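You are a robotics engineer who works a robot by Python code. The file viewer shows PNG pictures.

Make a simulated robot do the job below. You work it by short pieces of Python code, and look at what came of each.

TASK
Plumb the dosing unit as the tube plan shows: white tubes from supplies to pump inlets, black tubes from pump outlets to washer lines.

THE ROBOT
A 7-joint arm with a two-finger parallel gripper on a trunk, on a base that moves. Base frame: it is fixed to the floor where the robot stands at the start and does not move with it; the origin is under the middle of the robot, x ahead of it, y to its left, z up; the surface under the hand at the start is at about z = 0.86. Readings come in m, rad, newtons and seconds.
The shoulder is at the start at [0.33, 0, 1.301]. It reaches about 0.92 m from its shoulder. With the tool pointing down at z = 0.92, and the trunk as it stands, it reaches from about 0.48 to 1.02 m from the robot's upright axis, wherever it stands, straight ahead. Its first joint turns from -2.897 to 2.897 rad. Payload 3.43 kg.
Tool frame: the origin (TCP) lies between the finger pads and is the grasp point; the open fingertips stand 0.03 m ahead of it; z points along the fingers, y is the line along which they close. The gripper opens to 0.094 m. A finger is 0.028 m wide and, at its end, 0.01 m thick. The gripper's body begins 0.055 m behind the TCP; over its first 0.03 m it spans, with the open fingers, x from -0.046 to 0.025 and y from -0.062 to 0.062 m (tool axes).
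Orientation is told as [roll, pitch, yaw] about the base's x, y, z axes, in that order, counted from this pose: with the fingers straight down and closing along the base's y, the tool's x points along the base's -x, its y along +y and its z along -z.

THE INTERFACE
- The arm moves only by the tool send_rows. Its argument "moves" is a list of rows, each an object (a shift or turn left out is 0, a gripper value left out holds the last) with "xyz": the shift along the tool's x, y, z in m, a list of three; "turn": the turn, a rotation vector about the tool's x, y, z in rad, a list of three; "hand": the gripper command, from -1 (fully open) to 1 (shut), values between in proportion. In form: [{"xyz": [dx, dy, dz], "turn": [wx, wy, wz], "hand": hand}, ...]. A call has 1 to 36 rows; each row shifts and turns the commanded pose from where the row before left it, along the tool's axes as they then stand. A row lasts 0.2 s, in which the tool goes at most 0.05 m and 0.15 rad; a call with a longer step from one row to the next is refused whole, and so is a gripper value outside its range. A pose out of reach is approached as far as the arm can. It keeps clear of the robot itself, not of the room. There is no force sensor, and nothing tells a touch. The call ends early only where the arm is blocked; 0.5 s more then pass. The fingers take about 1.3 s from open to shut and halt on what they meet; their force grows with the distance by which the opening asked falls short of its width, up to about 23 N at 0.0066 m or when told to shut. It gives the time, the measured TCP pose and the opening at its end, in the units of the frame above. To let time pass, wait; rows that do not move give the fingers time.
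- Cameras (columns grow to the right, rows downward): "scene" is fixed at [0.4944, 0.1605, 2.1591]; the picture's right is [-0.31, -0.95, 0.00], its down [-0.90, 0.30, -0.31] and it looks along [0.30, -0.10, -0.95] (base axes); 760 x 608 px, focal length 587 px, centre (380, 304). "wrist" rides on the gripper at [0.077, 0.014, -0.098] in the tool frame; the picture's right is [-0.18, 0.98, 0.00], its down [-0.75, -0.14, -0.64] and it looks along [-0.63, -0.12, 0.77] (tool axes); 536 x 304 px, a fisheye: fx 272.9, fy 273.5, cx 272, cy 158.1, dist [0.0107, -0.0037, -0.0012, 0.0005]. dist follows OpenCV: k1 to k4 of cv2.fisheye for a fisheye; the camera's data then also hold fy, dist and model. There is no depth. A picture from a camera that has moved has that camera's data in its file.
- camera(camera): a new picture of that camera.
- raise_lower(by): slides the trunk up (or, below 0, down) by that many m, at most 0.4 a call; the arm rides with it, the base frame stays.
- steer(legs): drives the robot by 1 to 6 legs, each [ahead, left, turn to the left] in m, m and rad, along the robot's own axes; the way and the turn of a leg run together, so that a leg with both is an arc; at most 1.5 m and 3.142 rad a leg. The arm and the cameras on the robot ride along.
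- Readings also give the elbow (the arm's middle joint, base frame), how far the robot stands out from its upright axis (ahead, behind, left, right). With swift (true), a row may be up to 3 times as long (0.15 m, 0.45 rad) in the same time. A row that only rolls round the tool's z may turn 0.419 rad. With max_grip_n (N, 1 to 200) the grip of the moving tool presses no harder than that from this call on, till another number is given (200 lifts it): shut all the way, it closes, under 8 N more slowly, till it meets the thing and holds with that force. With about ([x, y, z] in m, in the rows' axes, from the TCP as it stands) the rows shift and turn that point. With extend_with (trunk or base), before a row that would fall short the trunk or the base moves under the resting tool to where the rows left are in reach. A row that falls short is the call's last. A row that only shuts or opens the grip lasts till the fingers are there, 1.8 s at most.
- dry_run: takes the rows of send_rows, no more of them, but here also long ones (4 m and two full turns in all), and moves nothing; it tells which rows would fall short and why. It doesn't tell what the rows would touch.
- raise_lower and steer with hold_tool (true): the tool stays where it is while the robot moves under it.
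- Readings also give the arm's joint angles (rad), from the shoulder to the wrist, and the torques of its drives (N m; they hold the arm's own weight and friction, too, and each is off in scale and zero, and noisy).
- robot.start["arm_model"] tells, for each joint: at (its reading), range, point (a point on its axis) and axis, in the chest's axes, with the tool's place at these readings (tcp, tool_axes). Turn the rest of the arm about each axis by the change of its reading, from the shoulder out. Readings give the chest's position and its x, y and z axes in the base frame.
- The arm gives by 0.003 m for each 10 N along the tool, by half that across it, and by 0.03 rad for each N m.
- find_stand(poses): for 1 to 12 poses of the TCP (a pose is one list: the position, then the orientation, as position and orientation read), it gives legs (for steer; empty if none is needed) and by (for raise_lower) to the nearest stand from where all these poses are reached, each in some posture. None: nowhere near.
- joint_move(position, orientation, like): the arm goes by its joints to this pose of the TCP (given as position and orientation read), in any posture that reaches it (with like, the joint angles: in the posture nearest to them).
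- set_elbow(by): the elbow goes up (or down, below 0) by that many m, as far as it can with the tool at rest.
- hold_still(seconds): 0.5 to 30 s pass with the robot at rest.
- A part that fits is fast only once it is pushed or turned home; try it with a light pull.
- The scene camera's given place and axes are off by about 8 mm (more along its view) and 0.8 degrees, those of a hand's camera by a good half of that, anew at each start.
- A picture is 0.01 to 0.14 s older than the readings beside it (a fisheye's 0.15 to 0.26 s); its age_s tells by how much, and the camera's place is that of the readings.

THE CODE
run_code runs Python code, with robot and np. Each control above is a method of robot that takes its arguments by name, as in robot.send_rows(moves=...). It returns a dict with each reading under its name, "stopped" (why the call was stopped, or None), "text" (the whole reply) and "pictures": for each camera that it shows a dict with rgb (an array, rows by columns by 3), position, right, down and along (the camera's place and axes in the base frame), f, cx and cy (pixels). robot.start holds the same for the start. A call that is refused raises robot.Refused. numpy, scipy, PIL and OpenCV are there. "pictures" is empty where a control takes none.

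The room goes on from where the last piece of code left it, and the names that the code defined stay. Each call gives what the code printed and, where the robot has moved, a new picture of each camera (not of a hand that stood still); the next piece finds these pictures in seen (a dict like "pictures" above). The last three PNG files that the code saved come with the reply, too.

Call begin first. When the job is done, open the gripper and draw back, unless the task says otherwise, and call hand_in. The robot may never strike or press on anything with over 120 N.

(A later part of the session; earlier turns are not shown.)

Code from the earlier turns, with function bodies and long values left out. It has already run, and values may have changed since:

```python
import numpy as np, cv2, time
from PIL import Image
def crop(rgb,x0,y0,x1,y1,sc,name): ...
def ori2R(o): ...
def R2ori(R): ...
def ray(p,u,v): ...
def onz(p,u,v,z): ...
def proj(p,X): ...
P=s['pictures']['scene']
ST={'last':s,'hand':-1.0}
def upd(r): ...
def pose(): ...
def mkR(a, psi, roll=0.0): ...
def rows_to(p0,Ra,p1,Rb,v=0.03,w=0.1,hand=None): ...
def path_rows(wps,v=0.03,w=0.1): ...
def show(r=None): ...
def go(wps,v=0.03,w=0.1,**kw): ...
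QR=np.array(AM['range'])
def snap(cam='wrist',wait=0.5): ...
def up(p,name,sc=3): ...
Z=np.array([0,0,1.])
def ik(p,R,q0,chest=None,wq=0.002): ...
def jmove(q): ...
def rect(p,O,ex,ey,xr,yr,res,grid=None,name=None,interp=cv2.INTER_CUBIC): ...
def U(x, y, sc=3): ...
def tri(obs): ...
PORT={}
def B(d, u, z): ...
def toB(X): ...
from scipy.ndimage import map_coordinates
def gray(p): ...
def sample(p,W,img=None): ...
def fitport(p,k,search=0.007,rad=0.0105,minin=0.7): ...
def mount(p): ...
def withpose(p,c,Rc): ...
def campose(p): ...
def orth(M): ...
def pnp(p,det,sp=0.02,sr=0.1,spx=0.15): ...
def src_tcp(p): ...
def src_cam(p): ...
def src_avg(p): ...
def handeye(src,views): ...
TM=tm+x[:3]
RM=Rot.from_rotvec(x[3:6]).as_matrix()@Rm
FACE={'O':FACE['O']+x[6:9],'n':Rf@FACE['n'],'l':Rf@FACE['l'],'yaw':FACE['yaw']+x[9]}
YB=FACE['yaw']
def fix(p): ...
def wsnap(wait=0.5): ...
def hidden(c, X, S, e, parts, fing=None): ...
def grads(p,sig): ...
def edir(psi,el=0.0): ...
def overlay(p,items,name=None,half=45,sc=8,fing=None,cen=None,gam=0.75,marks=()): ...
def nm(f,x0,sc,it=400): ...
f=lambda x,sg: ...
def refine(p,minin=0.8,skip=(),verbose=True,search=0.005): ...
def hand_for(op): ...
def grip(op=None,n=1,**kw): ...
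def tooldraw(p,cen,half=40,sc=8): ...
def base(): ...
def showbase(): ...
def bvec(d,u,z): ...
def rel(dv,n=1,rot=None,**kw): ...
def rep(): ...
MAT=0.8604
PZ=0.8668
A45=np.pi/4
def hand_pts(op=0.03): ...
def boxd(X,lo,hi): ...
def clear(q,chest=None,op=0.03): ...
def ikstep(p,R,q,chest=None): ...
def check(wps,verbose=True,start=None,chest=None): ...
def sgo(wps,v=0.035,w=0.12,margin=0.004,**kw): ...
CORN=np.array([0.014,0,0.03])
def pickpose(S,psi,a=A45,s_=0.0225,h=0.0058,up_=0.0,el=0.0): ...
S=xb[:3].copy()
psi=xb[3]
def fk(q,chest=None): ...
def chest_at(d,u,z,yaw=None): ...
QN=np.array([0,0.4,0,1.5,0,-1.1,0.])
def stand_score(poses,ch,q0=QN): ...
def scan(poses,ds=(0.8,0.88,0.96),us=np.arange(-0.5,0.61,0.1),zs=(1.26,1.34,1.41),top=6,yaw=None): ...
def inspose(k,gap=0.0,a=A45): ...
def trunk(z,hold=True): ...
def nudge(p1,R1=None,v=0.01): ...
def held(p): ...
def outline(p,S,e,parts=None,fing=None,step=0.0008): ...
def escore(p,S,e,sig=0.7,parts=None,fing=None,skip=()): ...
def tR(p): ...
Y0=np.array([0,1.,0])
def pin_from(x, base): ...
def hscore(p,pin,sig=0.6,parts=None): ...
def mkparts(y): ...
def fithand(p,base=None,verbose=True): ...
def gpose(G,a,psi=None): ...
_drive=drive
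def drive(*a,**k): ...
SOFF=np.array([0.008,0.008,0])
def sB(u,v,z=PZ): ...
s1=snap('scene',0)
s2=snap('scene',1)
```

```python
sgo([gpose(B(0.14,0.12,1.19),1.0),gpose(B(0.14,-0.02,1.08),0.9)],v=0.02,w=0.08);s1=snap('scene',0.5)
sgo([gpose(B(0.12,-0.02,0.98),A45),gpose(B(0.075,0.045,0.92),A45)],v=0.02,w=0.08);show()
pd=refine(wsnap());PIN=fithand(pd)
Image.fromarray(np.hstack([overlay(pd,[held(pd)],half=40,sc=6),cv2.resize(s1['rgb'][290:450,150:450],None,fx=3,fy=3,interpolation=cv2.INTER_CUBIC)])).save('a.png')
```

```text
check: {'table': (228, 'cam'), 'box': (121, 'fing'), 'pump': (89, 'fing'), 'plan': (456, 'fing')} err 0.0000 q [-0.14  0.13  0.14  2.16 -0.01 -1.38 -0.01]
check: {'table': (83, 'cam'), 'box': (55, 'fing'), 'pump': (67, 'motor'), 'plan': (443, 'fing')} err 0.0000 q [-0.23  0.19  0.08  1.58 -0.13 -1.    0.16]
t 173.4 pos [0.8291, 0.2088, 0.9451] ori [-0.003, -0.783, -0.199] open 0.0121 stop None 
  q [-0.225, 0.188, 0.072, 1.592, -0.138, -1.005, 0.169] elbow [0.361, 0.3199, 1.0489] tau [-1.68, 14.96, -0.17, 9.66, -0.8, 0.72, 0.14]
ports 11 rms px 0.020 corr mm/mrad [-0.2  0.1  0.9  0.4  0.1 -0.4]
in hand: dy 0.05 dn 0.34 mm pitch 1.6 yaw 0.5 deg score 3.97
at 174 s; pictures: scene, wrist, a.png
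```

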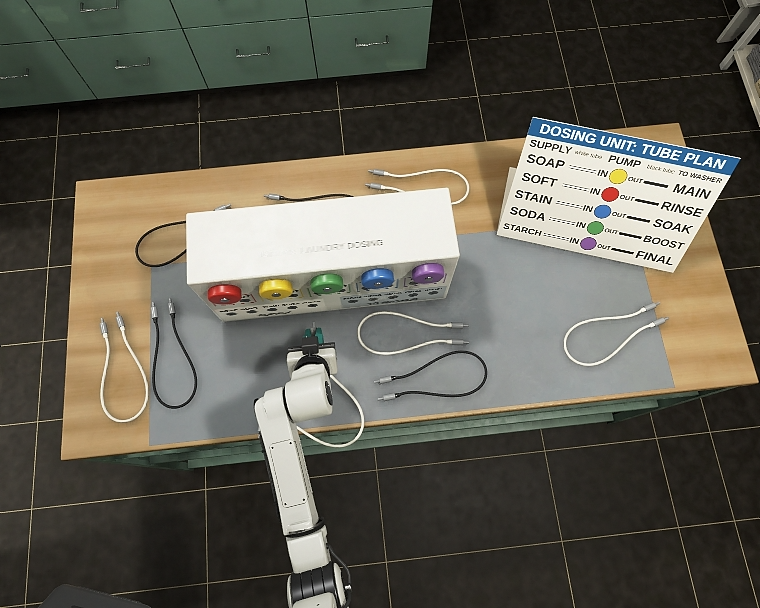

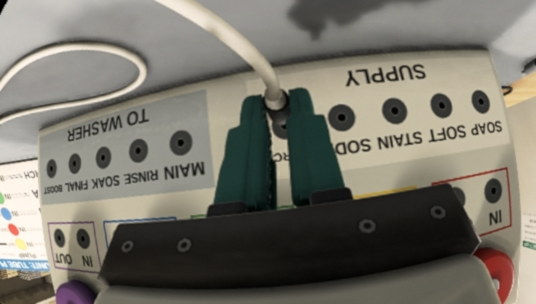

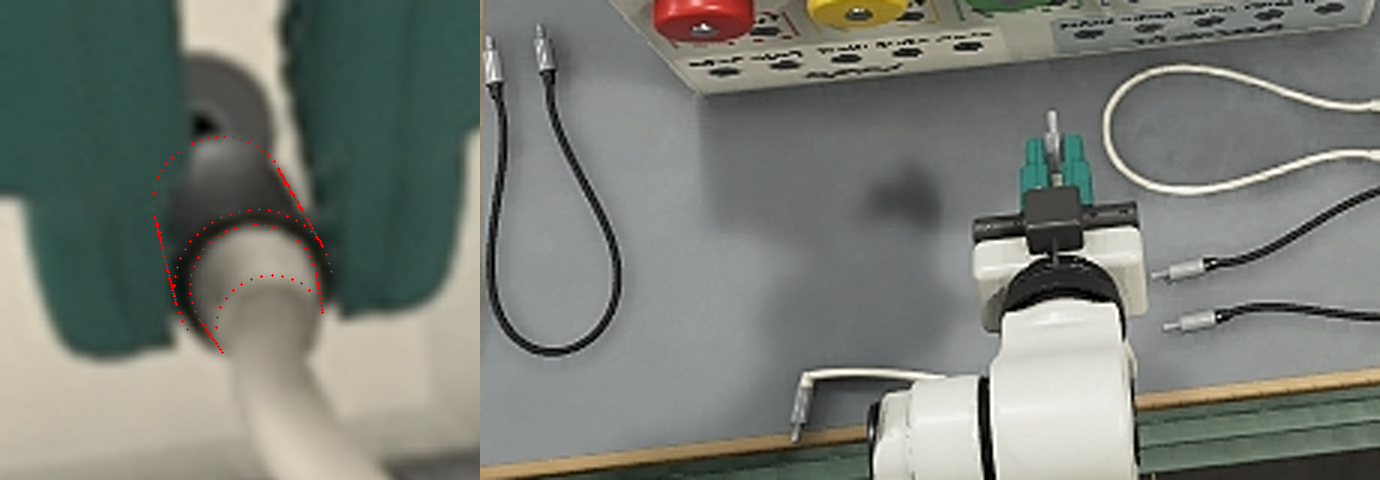

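```python
def plug_target(Sw,pin,psi=None,el=0.0):
    # tool pose that puts the held plug's shoulder at Sw with its axis along the heading
    psi=YB if psi is None else psi
    e=pin['e'];y=Y0-e*(e@Y0);y/=np.linalg.norm(y);Ft=np.stack([e,y,np.cross(e,y)],1)
    ew=edir(psi,el);yw=np.cross(Z,edir(psi));Fw=np.stack([ew,yw,np.cross(ew,yw)],1)
    R=Fw@Ft.T;return np.array(Sw)-R@pin['S'],R
def tipstate(p,k):
    S_,e_=held(p);T=toB(S_+0.014*e_);t,R=tR(p)
    out=np.array([T[0],T[1]-PORT[k][0],T[2]-PORT[k][1]])
    fin=toB(t+R@np.array([-0.014,0,0.03]))[0]
    print('  %s tip gap %.1f du %.2f dz %.2f mm; axis yaw %.1f pitch %.1f deg; finger gap %.1f'%(k,*(out*1000),np.degrees(e_@FACE['l']),np.degrees(e_[2]),fin*1000))
    return out
DONE=set()
def look(k,skip=()): return refine(wsnap(),skip=set(DONE)|{k}|set(skip),verbose=False)
def prefit(k,d=0.04):
    global PIN
    u,z=PORT[k]
    sgo([plug_target(B(d,u,0.957 if z<0.95 else 0.975),PIN)],v=0.02,w=0.08)
    p=look(k);PIN=fithand(p);return p
def lineup(k,gap=0.003):
    u,z=PORT[k]
    sgo([plug_target(B(0.014+0.010,u,z),PIN)],v=0.015,w=0.08)
    p=look(k);o=tipstate(p,k)
    for it in range(4):
        rel(bvec(gap-o[0],-o[1],-o[2]));p=look(k);o=tipstate(p,k)
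        if np.hypot(o[1],o[2])<0.0005: break
    print('  ports used',len(p['det']),'corr',(p.get('corr',np.zeros(6))*1000).round(1))
    return p,o
pe=prefit('STARCH');pf,o=lineup('STARCH')
Image.fromarray(np.hstack([overlay(p,[held(p)],half=35,sc=8,marks=[B(0,*PORT['STARCH'])]) for p in (pe,pf)])).save('a.png')
```

```text
check: {'table': (123, 'cam'), 'box': (41, 'fing'), 'pump': (47, 'motor'), 'plan': (461, 'body')} err 0.0000 q [-0.22  0.26  0.07  1.62 -0.12 -1.13  0.15]
in hand: dy -0.02 dn -0.19 mm pitch -0.3 yaw 0.0 deg score 4.23
check: {'table': (84, 'cam'), 'box': (25, 'fing'), 'pump': (39, 'motor'), 'plan': (453, 'body')} err 0.0000 q [-0.21  0.29  0.07  1.46 -0.13 -1.    0.16]
  STARCH tip gap 9.7 du 0.25 dz -1.15 mm; axis yaw 0.4 pitch 0.2 deg; finger gap 25.2
  STARCH tip gap 2.5 du 0.64 dz 0.32 mm; axis yaw 0.4 pitch 0.2 deg; finger gap 18.0
  STARCH tip gap 2.6 du 0.66 dz 0.22 mm; axis yaw 0.4 pitch 0.2 deg; finger gap 18.1
  STARCH tip gap 2.9 du -0.57 dz -0.32 mm; axis yaw 0.4 pitch 0.2 deg; finger gap 18.4
  STARCH tip gap 3.7 du -0.36 dz 0.16 mm; axis yaw 0.4 pitch 0.2 deg; finger gap 19.2
  ports used 11 corr [-0.1  0.4 -0.3  0.3  0.4  0.9]
at 181 s; pictures: scene, wrist, a.png
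```

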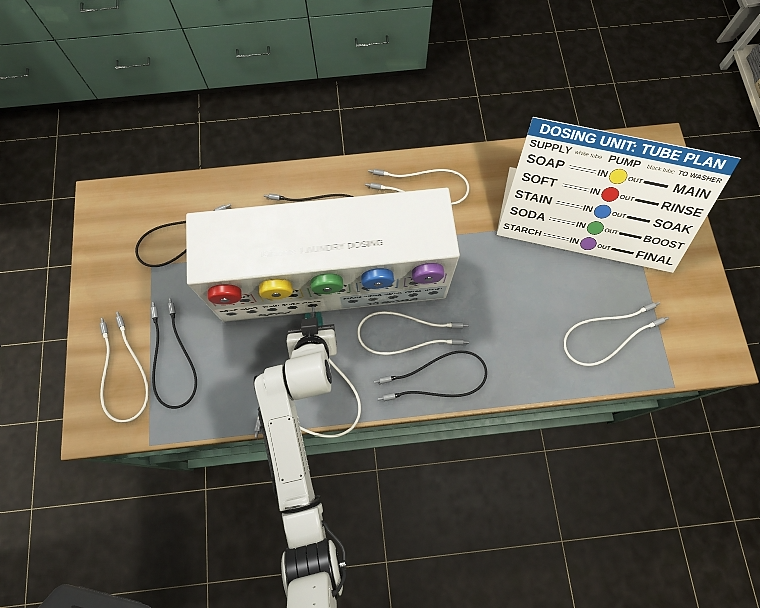

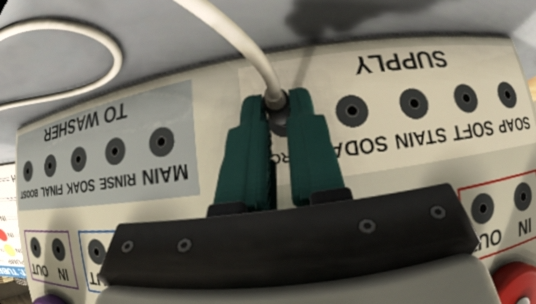

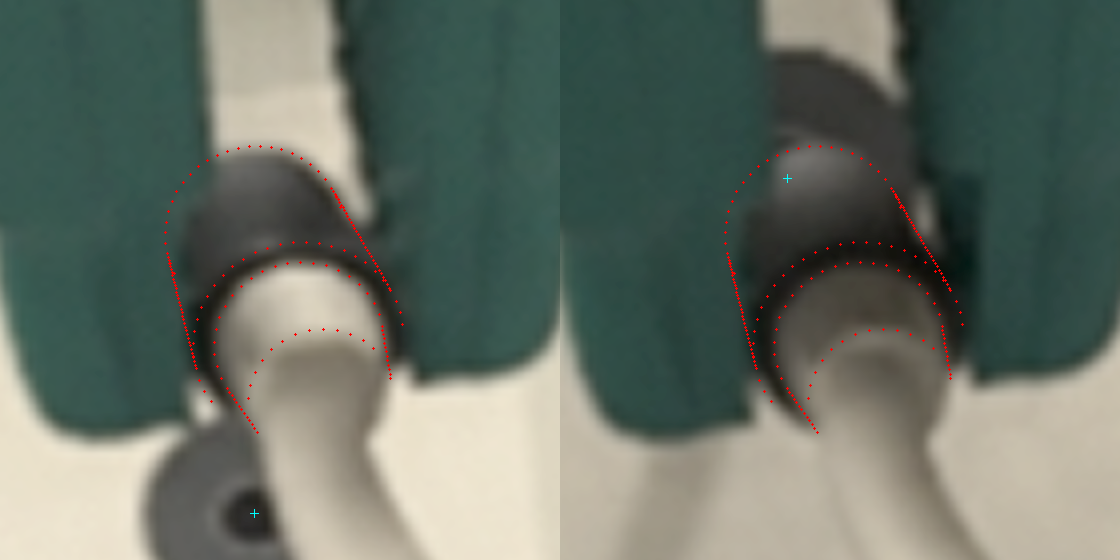

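```python
def wrench():
    r=ST['last'];p,R,pts,axs=fk(r['joint angles']);J=np.cross(axs,p+R@PIN['S']-pts)
    return J,np.array(r['joint torques'])
def push(k,o,steps):
    J,t0=wrench();cmd=o[0];log=[]
    for st in steps:
        rel(bvec(-st,0,0),n=max(1,int(round(st/0.002))));cmd-=st
        p=look(k);print('cmd %.1f'%(cmd*1000),end='');o=tipstate(p,k);J,t=wrench()
        F=np.linalg.lstsq(J,t-t0,rcond=None)[0];print('      F push %.1f left %.1f up %.1f'%(F@FACE['n'],F@FACE['l'],F[2]),ST['last']['stopped'] or '')
        log.append(p)
        if o[0]-cmd>0.003 or ST['last']['stopped']: print('resisting');break
    return log,o
log,o=push('STARCH',o,[0.004,0.003,0.003,0.003,0.002,0.002,0.001])
Image.fromarray(np.hstack([overlay(p,[held(p)],half=35,sc=6,marks=[B(0,*PORT['STARCH'])]) for p in (log[1],log[len(log)//2],log[-1])])).save('a.png')
```

```text
cmd -0.3  STARCH tip gap -0.5 du 0.40 dz 0.40 mm; axis yaw 0.4 pitch 0.2 deg; finger gap 15.0
      F push -2.1 left -0.0 up 1.0 
cmd -3.3  STARCH tip gap -2.1 du 0.44 dz 0.19 mm; axis yaw 0.4 pitch 0.1 deg; finger gap 13.3
      F push 3.1 left -0.5 up 0.3 
cmd -6.3  STARCH tip gap -5.1 du 0.41 dz 0.23 mm; axis yaw 0.4 pitch -0.1 deg; finger gap 10.3
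      F push 4.7 left -0.9 up 0.4 
cmd -9.3  STARCH tip gap -6.7 du 0.42 dz 0.20 mm; axis yaw 0.4 pitch -0.1 deg; finger gap 8.7
      F push 6.8 left -0.9 up 0.1 
cmd -11.3  STARCH tip gap -7.6 du 0.37 dz -0.71 mm; axis yaw 0.5 pitch -0.4 deg; finger gap 7.8
      F push 11.5 left -1.2 up -0.2 
resisting
at 187 s; pictures: scene, wrist, a.png
```

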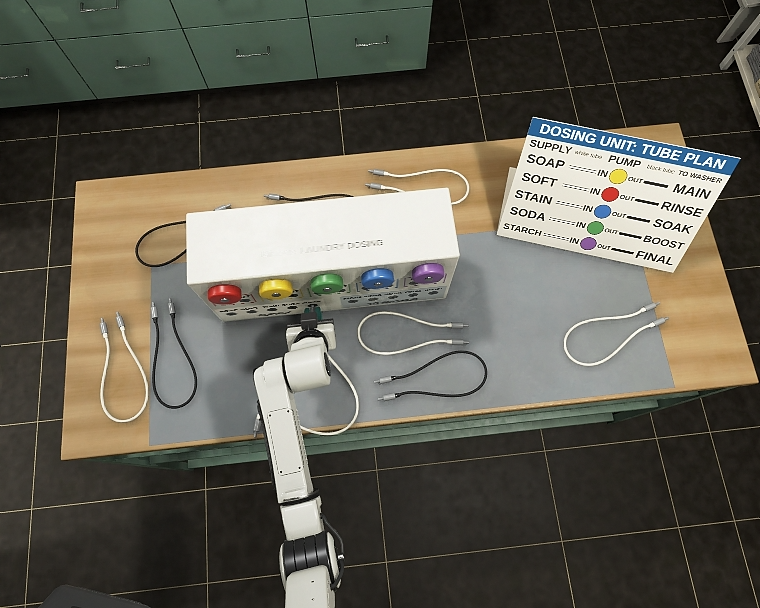

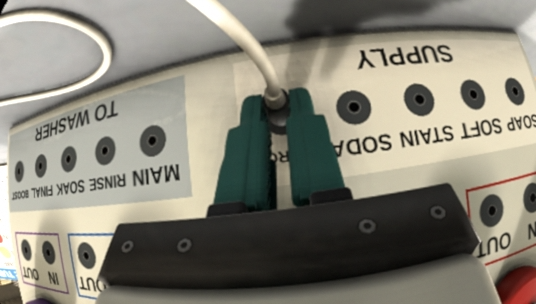

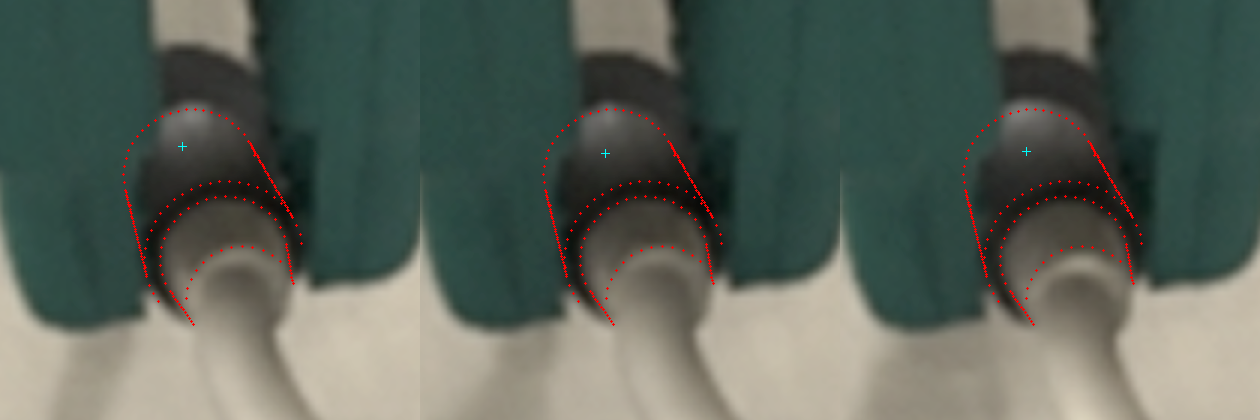

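```python
J,t0=wrench();cmd=-0.0113;log=[]
for i in range(6):
    rel(bvec(-0.0015,-0.5*o[1],-0.7*o[2]));cmd-=0.0015
    p=look('STARCH');print('cmd %.1f'%(cmd*1000),end='');o=tipstate(p,'STARCH');J,t=wrench()
    F=np.linalg.lstsq(J,t-t0,rcond=None)[0];print('      F push %.1f left %.1f up %.1f'%(11.5+F@FACE['n'],F@FACE['l'],F[2]),ST['last']['stopped'] or '',end=' ');fithand(p)
    log.append(p)
    if o[0]-cmd>0.0075 or o[0]<-0.0145: break
Image.fromarray(np.hstack([overlay(p,[held(p)],half=35,sc=6,marks=[B(0,*PORT['STARCH'])]) for p in (log[0],log[len(log)//2],log[-1])])).save('a.png')
```

```text
cmd -12.8  STARCH tip gap -8.3 du 0.35 dz -0.94 mm; axis yaw 0.5 pitch -0.6 deg; finger gap 7.1
      F push 14.7 left -0.4 up -1.3  in hand: dy -0.07 dn 0.16 mm pitch 3.0 yaw -0.6 deg score 3.01
cmd -14.3  STARCH tip gap -8.9 du 0.28 dz -0.92 mm; axis yaw 0.5 pitch -0.8 deg; finger gap 6.4
      F push 17.2 left -0.6 up -0.5  in hand: dy -0.12 dn 0.10 mm pitch 3.0 yaw -1.0 deg score 2.86
cmd -15.8  STARCH tip gap -9.2 du 0.27 dz -0.67 mm; axis yaw 0.5 pitch -0.9 deg; finger gap 6.1
      F push 18.2 left -0.9 up 0.5  in hand: dy -0.14 dn 0.05 mm pitch 2.4 yaw -0.9 deg score 2.85
cmd -17.3  STARCH tip gap -12.8 du 0.31 dz -0.00 mm; axis yaw 0.4 pitch -0.7 deg; finger gap 2.5
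      F push 14.3 left 0.2 up 0.4  in hand: dy -0.11 dn 0.12 mm pitch 1.5 yaw -0.6 deg score 3.01
cmd -18.8  STARCH tip gap -13.3 du 0.30 dz -0.08 mm; axis yaw 0.6 pitch -0.8 deg; finger gap 1.9
      F push 17.5 left -2.3 up -0.7  in hand: dy -0.15 dn 0.08 mm pitch 1.5 yaw -0.9 deg score 3.12
cmd -20.3  STARCH tip gap -13.4 du 0.22 dz -0.18 mm; axis yaw 0.4 pitch -1.1 deg; finger gap 1.8
      F push 22.3 left -2.8 up -2.1  in hand: dy -0.12 dn 0.02 mm pitch 1.7 yaw -0.9 deg score 3.13
at 193 s; pictures: scene, wrist, a.png
```

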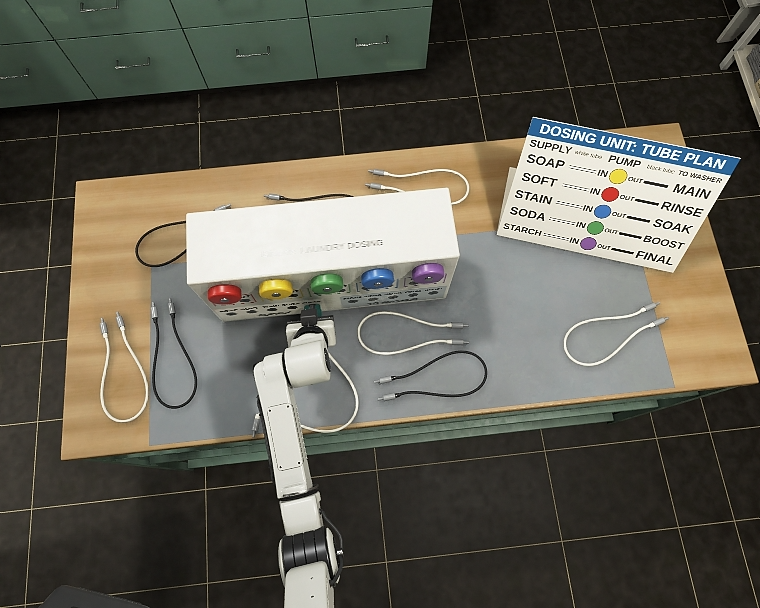

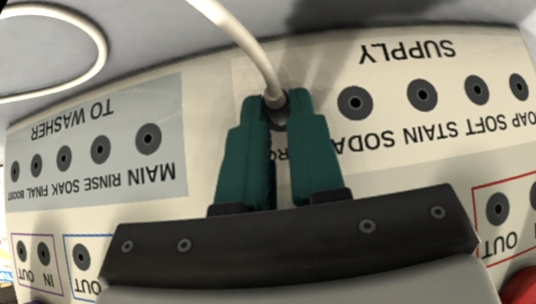

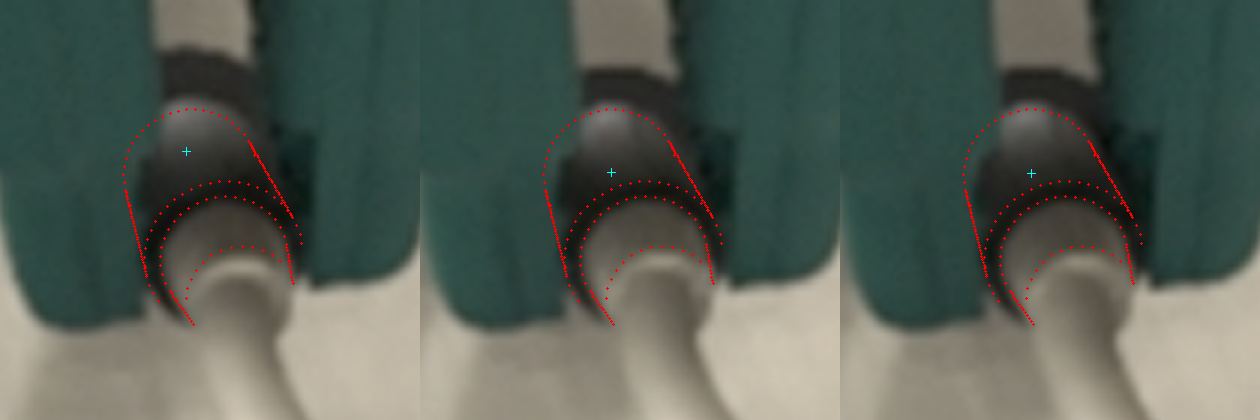

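```python
def step_(k,dd,du=0,dz=0,t0=None,n=1):
    rel(bvec(dd,du,dz),n=n);p=look(k);o=tipstate(p,k);J,t=wrench()
    if t0 is not None:
        F=np.linalg.lstsq(J,t-t0,rcond=None)[0];print('      dF push %.1f left %.1f up %.1f'%(F@FACE['n'],F@FACE['l'],F[2]))
    return p,o
J,t0=wrench()
p,o=step_('STARCH',0.007,0,-0.0012,t0,n=2)
p,o=step_('STARCH',0.002,0,0,t0)
p,o=step_('STARCH',-0.002,0,0,t0)
grip(0.024);DONE.add('STARCH')
p,R=pose()
go([(p+bvec(0.012,0,0.014),R),(p+bvec(0.05,0,0.06),R)],v=0.008)
p=refine(wsnap(),skip=DONE)
Image.fromarray(overlay(p,[(B(0,*PORT['STARCH']),FACE['n'])],half=40,sc=8)).save('a.png')
```

```text
STARCH tip gap -13.4 du 0.23 dz 0.38 mm; axis yaw 0.4 pitch -0.0 deg; finger gap 2.0
      dF push -17.9 left 0.6 up 2.2
  STARCH tip gap -13.3 du 0.26 dz 0.99 mm; axis yaw 0.4 pitch 0.4 deg; finger gap 2.2
      dF push -29.8 left 1.3 up 6.2
  STARCH tip gap -13.3 du 0.26 dz 1.06 mm; axis yaw 0.4 pitch 0.3 deg; finger gap 2.2
      dF push -22.7 left 0.8 up 2.9
ports 12 rms px 0.042 corr mm/mrad [-0.3 -0.1  0.7  0.3  0.8 -0.9]
at 200 s; pictures: scene, wrist, a.png
```

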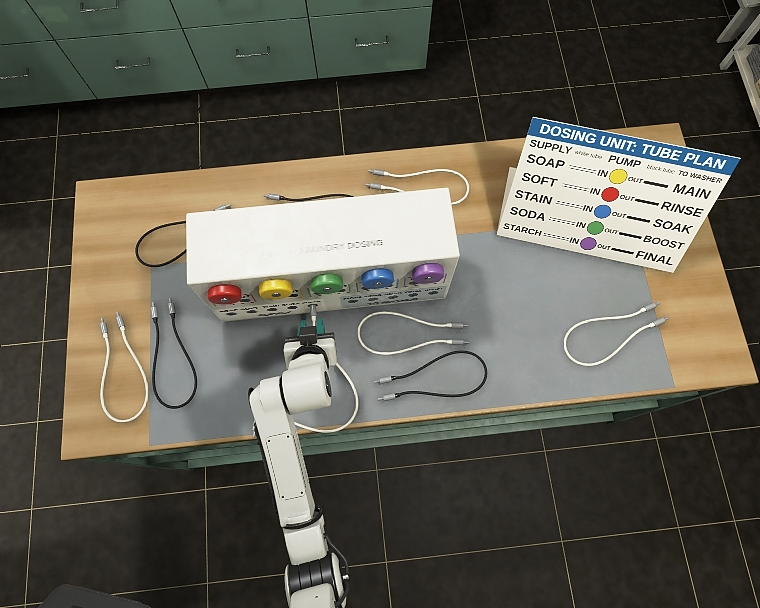

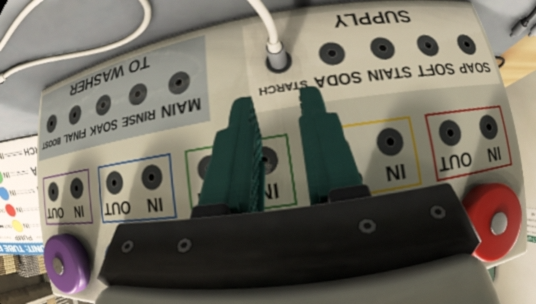

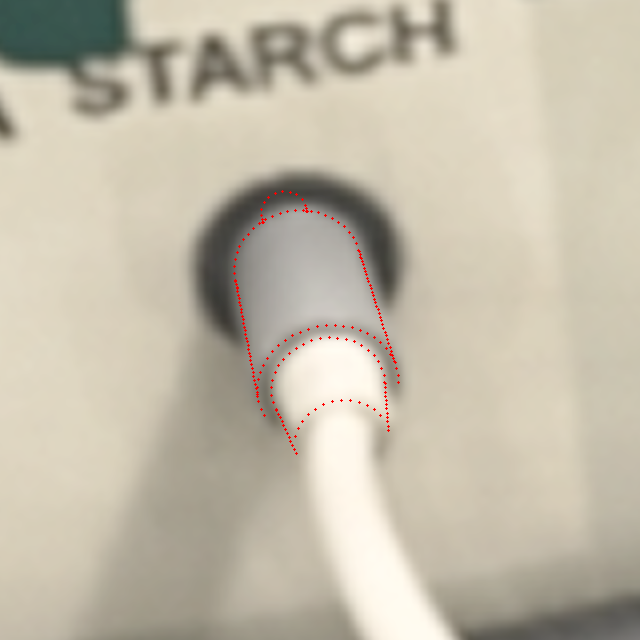

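```python
def scene_top(name='a.png',dr=(-0.12,0.34),ur=(0.62,-0.5),res=0.0008,p=None):
    p=p or snap('scene',0)
    return rect(p,B(-SOFF[0],-SOFF[1],PZ),FACE['l'],-FACE['n'],ur,dr,res,grid=0.05,name=name)
grip(0.032)
sgo([gpose(B(0.10,0.0,1.03),A45),gpose(B(0.10,-0.25,1.03),0.5)])
scene_top();
```

```text
check: {'table': (159, 'cam'), 'box': (61, 'fing'), 'pump': (41, 'fing'), 'plan': (266, 'fing')} err 0.0000 q [ 0.29  0.61  0.22  1.48  0.11 -1.63 -0.48]
at 204 s; pictures: scene, wrist, a.png
```

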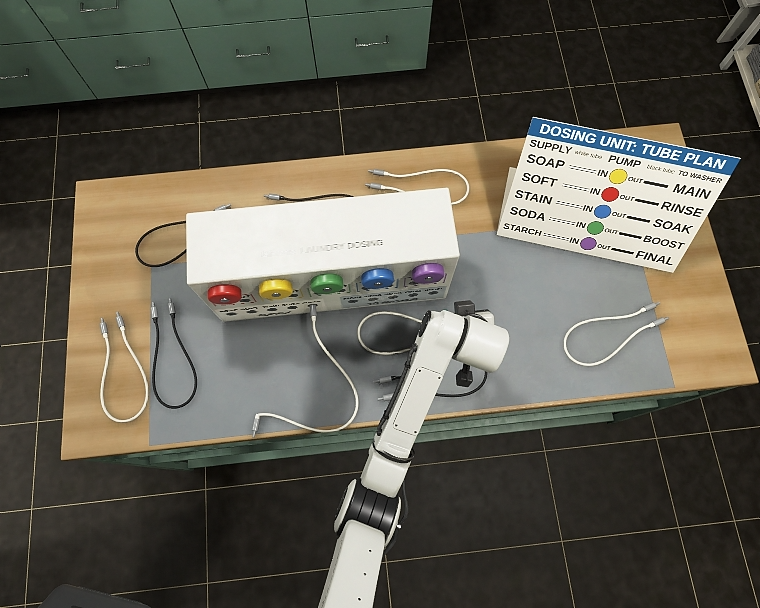

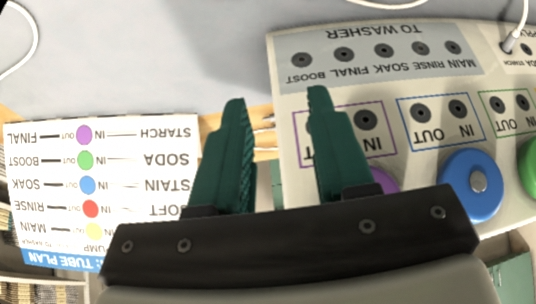

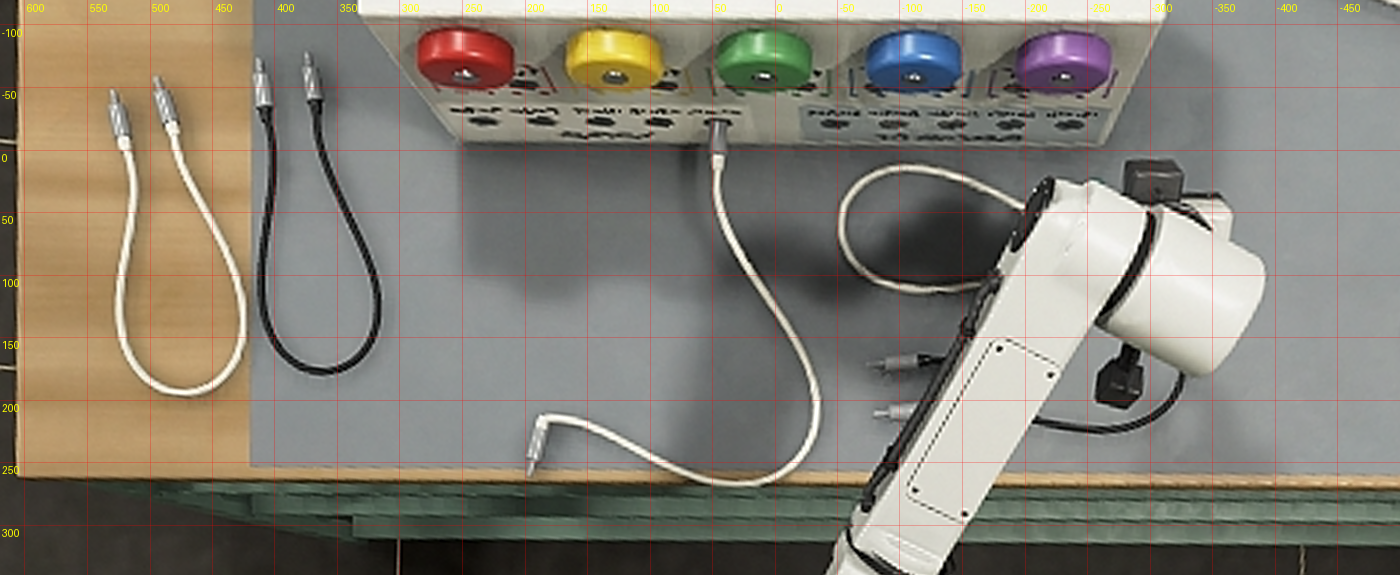

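```python
def lookpose(S,a,psi,h=0.035,px=(272,52)):
    R=mkR(a,psi);o=withpose(pd,TM,RM);_,dv=ray(o,*px);dw=R@dv
    zc=MAT+h-(R@CORN)[2]+(R@TM)[2]
    c=np.array(S)+dw*(zc-S[2])/dw[2];return c-R@TM,R
def fitflat(p,S0,psi0,rad=0.012,dpsi=0.3,z=None,verbose=True):
    z=S0[2] if z is None else z;fing=(*tR(p),p['open']);C=[]
    for ps in psi0+np.arange(-dpsi,dpsi+1e-6,0.1):
        e=edir(ps);M0=np.r_[S0[:2],z]-0.012*edir(psi0)
        uv,n,w,K=outline(p,M0+0.012*e,e,None,None,step=0.0012);m=w>0;uv,n,w=uv[m],n[m],w[m]
        g=np.arange(-rad,rad+1e-9,0.001);D=np.stack(np.meshgrid(g,g),-1).reshape(-1,2);D=np.c_[D,np.zeros(len(D))]
        sh=proj(p,M0+D)-proj(p,M0);Q=uv[None]+sh[:,None];gg=0
        for gx,gy in grads(p,1.0):
            gg=gg+(map_coordinates(gx,[Q[...,1],Q[...,0]],order=1)*n[:,0]+map_coordinates(gy,[Q[...,1],Q[...,0]],order=1)*n[:,1])**2
        sc=(w*(gg/3+0.05)**0.3).sum(1)/w.sum()
        for i in np.argsort(-sc)[:2]: C.append((sc[i],M0+D[i],ps))
    C.sort(key=lambda c:-c[0]);out=[]
    for _,M,ps in C[:4]:
        x,fv=nm(lambda x:-escore(p,np.r_[x[:2],z]+0.012*edir(x[2]),edir(x[2]),0.6,fing=fing),np.r_[M[:2],ps],[.0006,.0006,.03],it=150);out.append((fv,x))
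    fv,x=min(out,key=lambda o:o[0]);S=np.r_[x[:2],z]+0.012*edir(x[2])
    if verbose: print('plug at',(toB(S)*1000).round(1),'heading rel %.1f deg'%np.degrees(wrap(x[2]-YB)),'score %.2f'%-fv)
    return S,x[2]
def wrap(a): return (a+np.pi)%(2*np.pi)-np.pi
PZ=0.8672
def locate(d,u,hd,a=0.15,lpsi=0.0,via=(),h=0.035,rad=0.012,dpsi=0.3,z=None):
    global LK,S,psi
    S0=B(d,u,z or PZ);ps=YB+np.radians(hd)
    sgo(list(via)+[lookpose(S0-0.012*edir(ps),a,YB+np.radians(lpsi),h)])
    LK=refine(wsnap(),skip=DONE,verbose=False)
    S,psi=fitflat(LK,S0,ps,rad,dpsi)
    return overlay(LK,[(S,edir(psi))],half=55,sc=5,name='a.png')
print(sB(462,342),sB(463,326),sB(380,381),sB(383,398))
locate(0.088,-0.287,-90,a=0.3);
```

```text
[ 0.1055 -0.2842  0.8668] [ 0.0685 -0.2925  0.8668] [ 0.1725 -0.0891  0.8668] [ 0.2107 -0.0912  0.8668]
check: {'table': (85, 'fing'), 'box': (53, 'motor'), 'pump': (30, 'fore'), 'plan': (234, 'motor')} err 0.0001 q [ 0.39  0.78  0.11  0.78  0.06 -1.3  -0.49]
plug at [ 106.3 -282.3  867.2] heading rel -96.8 deg score 3.55
at 206 s; pictures: scene, wrist, a.png
```

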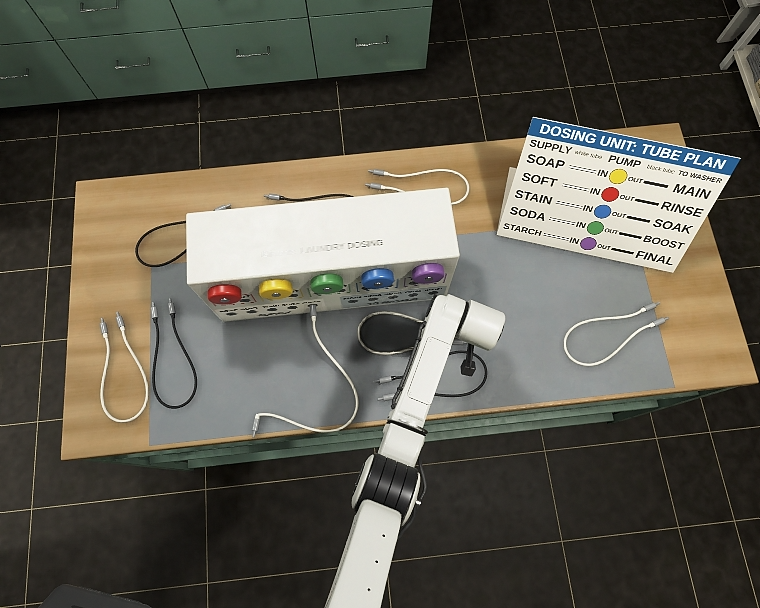

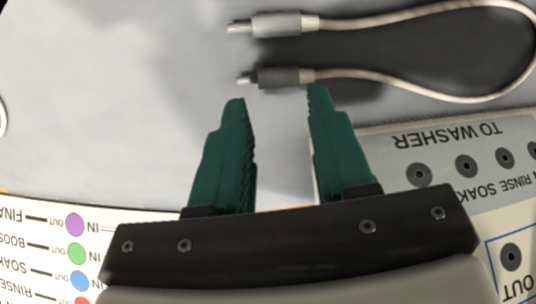

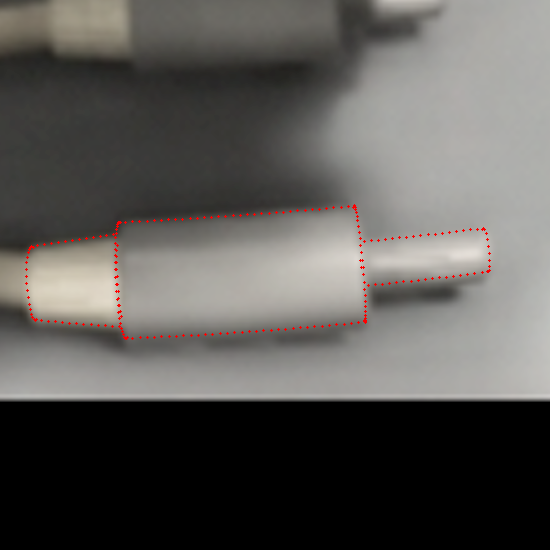

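```python
def curstand():
    b=base();c=toB([b[0],b[1],0]);return c[0],c[1],ST['last']['chest position'][2]
def armclear(q,ch):
    p,R,pts,axs=fk(q,ch);el=pts[3];fa=axs[4];wf=pts[4]+fa*((pts[5]-pts[4])@fa)
    X=toB(np.array([el]+[pts[4]+(wf-pts[4])*t for t in (0,.35,.7,1)]));rr=np.array([.07,.05,.05,.048,.052])
    return min((boxd(X,(-0.43,-0.95,0),(0.26,0.61,MAT+0.04))-rr).min(),(boxd(X,(-0.15,-0.262,0),(0.032,0.262,1.125))-rr).min())
def stand_score(poses,ch,q0=QN):
    q=np.array(q0);worst=9;cl=9;Qs=[]
    for p,R in poses:
        for _ in range(3):
            q,e=ikstep(np.array(p),R,q,ch)
            if e<1e-3: break
        if e>2e-3: return -1,0,Qs
        m=np.minimum(q-QR[:,0],QR[:,1]-q);m[3]=min(q[3]-0.5,QR[3,1]-q[3]+0.1);worst=min(worst,m.min());Qs.append(q);cl=min(cl,armclear(q,ch))
    return worst,cl,Qs
def stand(poses,ds=(0.72,0.8,0.88,0.96),zs=(1.27,1.34,1.41),move=True,ok=0.3):
    d0,u0,z0=curstand();poses=[pose()]+list(poses)
    w,cl,_=stand_score(poses,None,ST['last']['joint angles'])
    if w>ok and cl>0.015: print('stand ok %.2f %.3f'%(w,cl));return
    res=[]
    for d in ds:
        for u in np.arange(-0.9,0.91,0.1):
            if abs(u-toB(poses[-1][0])[1])>0.65: continue
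            for z in zs:
                w,cl,_=stand_score(poses,chest_at(d,u,z))
                if w>0: res.append((min(w,0.5)+min(cl,0.03)*10-0.1*np.hypot(d-d0,u-u0)-0.1*abs(z-z0),w,cl,d,u,z))
    if not res: raise RuntimeError('no stand')
    res.sort(reverse=True);_,w,cl,d,u,z=res[0];print('stand -> d %.2f u %.2f z %.2f margin %.2f clear %.3f'%(d,u,z,w,cl))
    if move:
        if z<z0: trunk(z);drive(d,u)
        else: drive(d,u);trunk(z)
EL=0.0
def hover(via=(),up_=0.02,op=0.03):
    global S,psi,EL,HV
    if abs(ST['last']['opening']-op)>0.003: grip(op)
    sgo(list(via)+[pickpose(S,psi,up_=up_)])
    HV=refine(wsnap(),skip=DONE,verbose=False)
    def f(x):
        e=edir(x[3],x[4]);Sx=x[:3]+0.012*e
        return -escore(LK,Sx,e,0.6,fing=(*tR(LK),LK['open']))-escore(HV,Sx+x[5]*np.cross(Z,edir(psi)),e,0.6,fing=(*tR(HV),HV['open']))+(x[5]/0.004)**2
    out=[nm(f,np.r_[S-0.012*edir(psi)+dz*Z,psi,0,0],[.0005,.0005,.0005,.02,.02,.0005],it=300) for dz in (0,0.001)]
    x,fv=min(out,key=lambda o:o[1]);e=edir(x[3],x[4]);S2=x[:3]+0.012*e
    print('joint fit: shift',((toB(S2)-toB(S))*1000).round(1),'z %.1f'%(x[2]*1000),'dpsi %.1f el %.1f lat %.1f score %.2f'%(np.degrees(x[3]-psi),np.degrees(x[4]),x[5]*1000,-fv))
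    S3=S2+x[5]*np.cross(Z,edir(psi))
    im=np.hstack([overlay(LK,[(S2,e)],half=50,sc=4),overlay(HV,[(S3,e)],half=40,sc=5)]);Image.fromarray(im).save('a.png')
    S,psi,EL=S3,x[3],x[4]
def pick(s_=0.0225,h=0.006):
    global PIN,PK
    el=EL if abs(EL)>0.04 else 0.0
    pp,Rp=pickpose(S,psi,s_=s_,h=h,el=el)
    cz=(pp+Rp@CORN)[2]
    if cz<MAT+0.0006: pp=pp+Z*(MAT+0.0006-cz)
    go([(pp+0.004*Z,Rp)],v=0.01,w=0.05);pa=refine(wsnap(),skip=DONE,verbose=False)
    t,R=tR(pa);rel(pp+Rp@CORN-(t+R@CORN));pb=refine(wsnap(),skip=DONE,verbose=False);t,R=tR(pb)
    err=(t+R@CORN)-(pp+Rp@CORN);print('corner err mm: along %.1f side %.1f up %.1f'%(err@edir(psi)*1e3,err@np.cross(Z,edir(psi))*1e3,err[2]*1e3))
    if np.linalg.norm(err)>0.0011:
        rel(-err);pb=refine(wsnap(),skip=DONE,verbose=False);t,R=tR(pb)
    PIN={'S':R.T@(S-t),'e':R.T@edir(psi,el)};PIN['S'][1]=0.0005;PIN['e'][1]=0
    grip(None,n=2);PK=wsnap();print('opening',PK['open'],'PIN',PIN)
    PIN=fithand(PK)
    if not 0.0105<PK['open']<0.0135: raise RuntimeError('odd opening')
stand([pickpose(S,psi,up_=0.03),pickpose(S,psi),inspose('SODA',0.05),inspose('SODA')])
hv=pickpose(S,psi,up_=0.02)
hover(via=[gpose(B(0.14,-0.26,0.93),0.5,YB-0.8),(hv[0]+bvec(0.02,0,0.02),hv[1])])
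```

```text
stand -> d 0.96 u -0.20 z 1.41 margin 0.23 clear 0.019
base [-0.065   0.3781 -0.205 ] in B [0.9972 0.0331] rel yaw -0.005 chest [0.6701 0.0306 1.4087] out [0.948, 0.45, 0.33, 0.352] stopped in leg 1: the robot was blocked (the scanner: something stands in the base's way); the commanded pose is now the measured one
Traceback (most recent call last):
  File "code42", line 63, in <module>
    stand([pickpose(S,psi,up_=0.03),pickpose(S,psi),inspose('SODA',0.05),inspose('SODA')])
    ~~~~~^^^^^^^^^^^^^^^^^^^^^^^^^^^^^^^^^^^^^^^^^^^^^^^^^^^^^^^^^^^^^^^^^^^^^^^^^^^^^^^^^
  File "code42", line 32, in stand
    else: drive(d,u);trunk(z)
          ~~~~~^^^^^
  File "code33", line 5, in drive
    if ST['last']['stopped']: raise RuntimeError(ST['last']['stopped'])
                              ^^^^^^^^^^^^^^^^^^^^^^^^^^^^^^^^^^^^^^^^^
RuntimeError: stopped in leg 1: the robot was blocked (the scanner: something stands in the base's way); the commanded pose is now the measured one
at 209 s; pictures: scene, wrist
```

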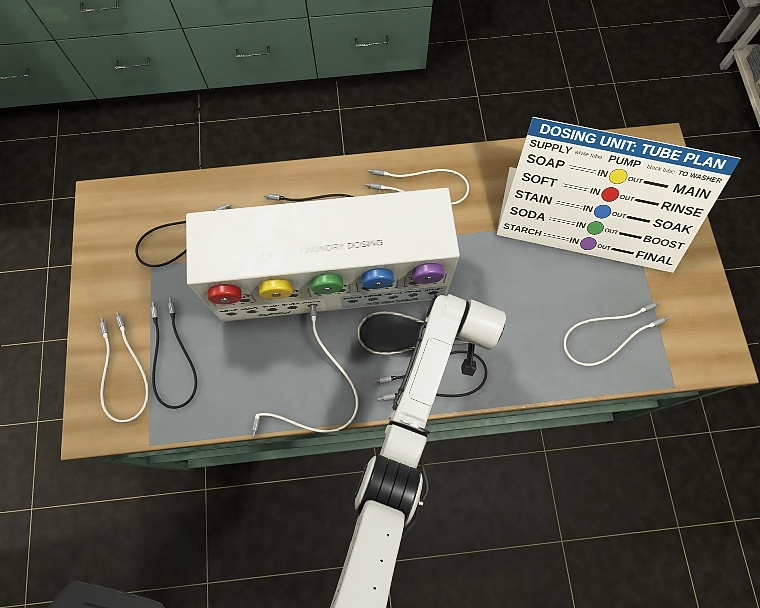

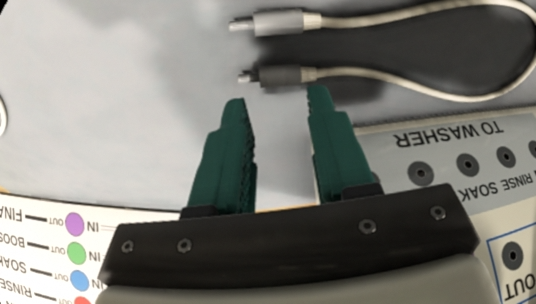

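```python
drive(0.87,0.033)
stand.__defaults__=((0.72,0.8,0.87),(1.27,1.34,1.41),True,0.3)
hv=pickpose(S,psi,up_=0.02)
stand([gpose(B(0.14,-0.26,0.93),0.5,YB-0.8),hv,pickpose(S,psi)])
hover(via=[gpose(B(0.14,-0.26,0.93),0.5,YB-0.8),(hv[0]+bvec(0.02,0,0.02),hv[1])])
```

```text
base [ 0.0554  0.3537 -0.209 ] in B [0.8744 0.0331] rel yaw -0.009 chest [0.5409 0.0303 1.4091] out [0.821, 0.449, 0.33, 0.353] None
stand -> d 0.87 u -0.00 z 1.41 margin 0.40 clear -0.004
base [ 0.0548  0.3181 -0.208 ] in B [ 0.8679 -0.0019] rel yaw -0.008 chest [ 0.5359 -0.0023  1.4095] out [0.816, 0.45, 0.295, 0.319] None
check: {'table': (50, 'cam'), 'box': (27, 'fore'), 'pump': (1, 'wrist'), 'plan': (243, 'motor')} err 0.0000 q [ 0.02  0.26  0.14  1.27 -0.82 -1.52  1.57]
Traceback (most recent call last):
  File "code43", line 6, in <module>
    hover(via=[gpose(B(0.14,-0.26,0.93),0.5,YB-0.8),(hv[0]+bvec(0.02,0,0.02),hv[1])])
    ~~~~~^^^^^^^^^^^^^^^^^^^^^^^^^^^^^^^^^^^^^^^^^^^^^^^^^^^^^^^^^^^^^^^^^^^^^^^^^^^^
  File "code42", line 37, in hover
    sgo(list(via)+[pickpose(S,psi,up_=up_)])
    ~~~^^^^^^^^^^^^^^^^^^^^^^^^^^^^^^^^^^^^^
  File "code25", line 52, in sgo
    if m<margin: raise RuntimeError('too close')
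                 ^^^^^^^^^^^^^^^^^^^^^^^^^^^^^^^
RuntimeError: too close
at 214 s; pictures: scene, wrist
```

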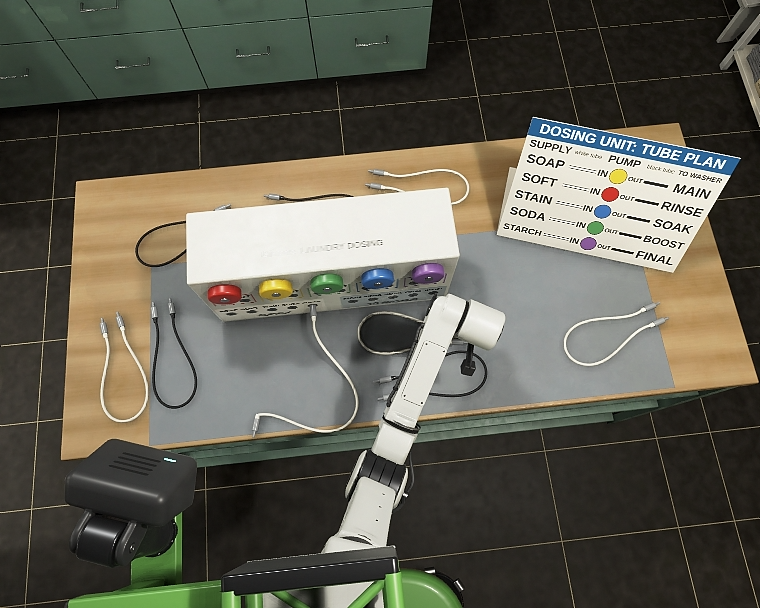

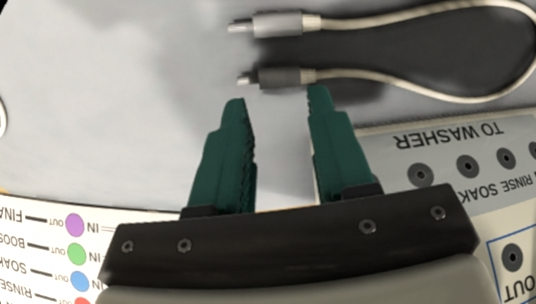

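```python
DPS=0.0
def turned():
    G=S-0.021*edir(psi,EL);return G+0.021*edir(psi+DPS,EL),psi+DPS
def hover(via=(),up_=0.02,op=0.03,dps=0.0,back=None):
    global S,psi,EL,HV,DPS
    DPS=np.radians(dps);EL=0.0
    if abs(ST['last']['opening']-op)>0.003: grip(op)
    hv=pickpose(*turned(),up_=up_)
    sgo(list(via)+([(hv[0]+back,hv[1])] if back is not None else [])+[hv])
    HV=refine(wsnap(),skip=DONE,verbose=False)
    def f(x):
        e=edir(x[3],x[4]);Sx=x[:3]+0.012*e
        return -escore(LK,Sx,e,0.6,fing=(*tR(LK),LK['open']))-escore(HV,Sx+x[5]*np.cross(Z,edir(psi)),e,0.6,fing=(*tR(HV),HV['open']))+(x[5]/0.004)**2
    out=[nm(f,np.r_[S-0.012*edir(psi)+dz*Z,psi,0,0],[.0005,.0005,.0005,.02,.02,.0005],it=300) for dz in (0,0.001)]
    x,fv=min(out,key=lambda o:o[1]);e=edir(x[3],x[4]);S2=x[:3]+0.012*e
    print('joint fit: shift',((toB(S2)-toB(S))*1000).round(1),'z %.1f'%(x[2]*1000),'dpsi %.1f el %.1f lat %.1f score %.2f'%(np.degrees(x[3]-psi),np.degrees(x[4]),x[5]*1000,-fv))
    S3=S2+x[5]*np.cross(Z,edir(psi))
    im=np.hstack([overlay(LK,[(S2,e)],half=50,sc=4),overlay(HV,[(S3,e)],half=40,sc=5)]);Image.fromarray(im).save('a.png')
    S,psi,EL=S3,x[3],x[4]
def pick(s_=0.0225,h=0.006):
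    global PIN,PK
    el=EL if abs(EL)>0.05 else 0.0
    Sg,ps=turned()
    if el==0: Sg=Sg-Z*0.015*np.sin(EL)
    pp,Rp=pickpose(Sg,ps,s_=s_,h=h,el=el)
    cz=(pp+Rp@CORN)[2]
    if cz<MAT+0.0006: pp=pp+Z*(MAT+0.0006-cz)
    go([(pp+0.004*Z,Rp)],v=0.01,w=0.05);pa=refine(wsnap(),skip=DONE,verbose=False)
    t,R=tR(pa);rel(pp+Rp@CORN-(t+R@CORN));pb=refine(wsnap(),skip=DONE,verbose=False);t,R=tR(pb)
    err=(t+R@CORN)-(pp+Rp@CORN);print('corner err mm: along %.1f side %.1f up %.1f'%(err@edir(ps)*1e3,err@np.cross(Z,edir(ps))*1e3,err[2]*1e3))
    if np.linalg.norm(err)>0.0011:
        rel(-err);pb=refine(wsnap(),skip=DONE,verbose=False);t,R=tR(pb)
    PIN={'S':R.T@(Sg-t),'e':R.T@edir(ps,el)};PIN['S'][1]=0.0005;PIN['e'][1]=0
    grip(None,n=2);PK=wsnap();print('opening',PK['open'],'PIN',PIN)
    PIN=fithand(PK)
    if not 0.0105<PK['open']<0.0135: raise RuntimeError('odd opening')
hover(via=[gpose(B(0.14,-0.26,0.93),0.5,YB-0.8)],dps=10,back=bvec(0.02,0,0.02))
```

```text
check: {'table': (50, 'cam'), 'box': (43, 'body'), 'pump': (27, 'fore'), 'plan': (243, 'motor')} err 0.0000 q [ 0.02  0.19  0.12  1.38 -0.8  -1.42  1.43]
joint fit: shift [-0.2  0.   0. ] z 867.4 dpsi 1.2 el -0.9 lat 0.0 score 7.04
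at 218 s; pictures: scene, wrist, a.png
```

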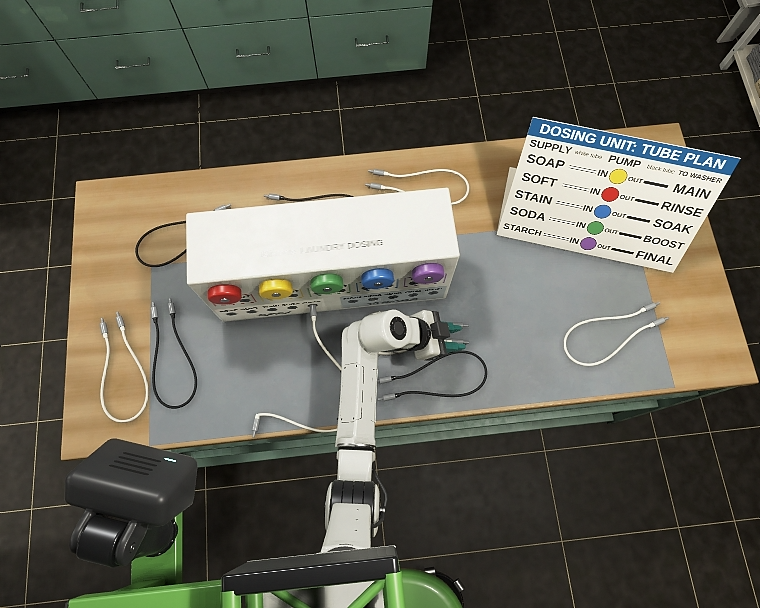

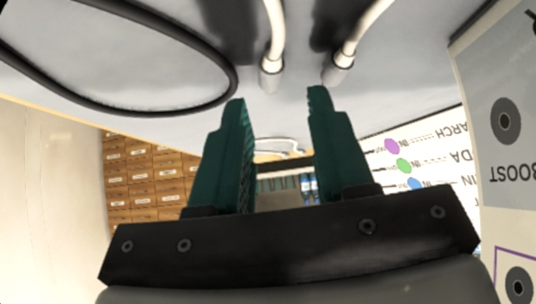

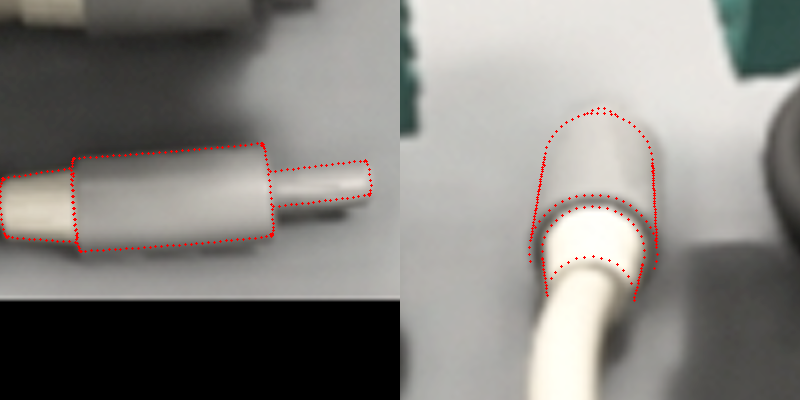

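```python
pick()
p,R=pose()
sgo([(p+bvec(0.005,0,0.02),R),gpose(B(0.16,-0.26,0.97),A45,YB-0.8),gpose(B(0.17,-0.2,1.06),A45)],v=0.02,w=0.08)
sgo([gpose(B(0.17,0.09,1.10),0.9)],v=0.02,w=0.08)
scene_top();
```

```text
corner err mm: along -0.0 side -0.3 up 2.7
opening 0.0125 PIN {'S': array([-0.0041,  0.0005,  0.0434]), 'e': array([-0.6979,  0.    ,  0.7162])}
in hand: dy 0.21 dn 1.59 mm pitch 2.6 yaw -0.3 deg score 4.36
check: {'table': (51, 'cam'), 'box': (50, 'body'), 'pump': (33, 'fore'), 'plan': (272, 'fing')} err 0.0000 q [ 0.1  -0.09  0.42  2.45  0.39 -1.63 -0.33]
check: {'table': (226, 'cam'), 'box': (150, 'fing'), 'pump': (118, 'fing'), 'plan': (367, 'fing')} err 0.0173 q [-0.2  -0.23 -0.46  2.51 -0.55 -1.48  0.4 ]
Traceback (most recent call last):
  File "code45", line 5, in <module>
    sgo([gpose(B(0.17,0.09,1.10),0.9)],v=0.02,w=0.08)
    ~~~^^^^^^^^^^^^^^^^^^^^^^^^^^^^^^^^^^^^^^^^^^^^^^
  File "code25", line 55, in sgo
    if 'every row' not in d['text']: raise RuntimeError(d['text'])
                                     ^^^^^^^^^^^^^^^^^^^^^^^^^^^^^
RuntimeError: would fall short: row 8, 9, 10, 11 (row 8: joint 2, 4 at its end (1 is at the shoulder); short by 0.009 m and 0.0 rad; another posture of the arm reaches the last pose; with extend_with the robot looks for a place from which the rows are in reach)
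at 228 s; pictures: scene, wrist
```

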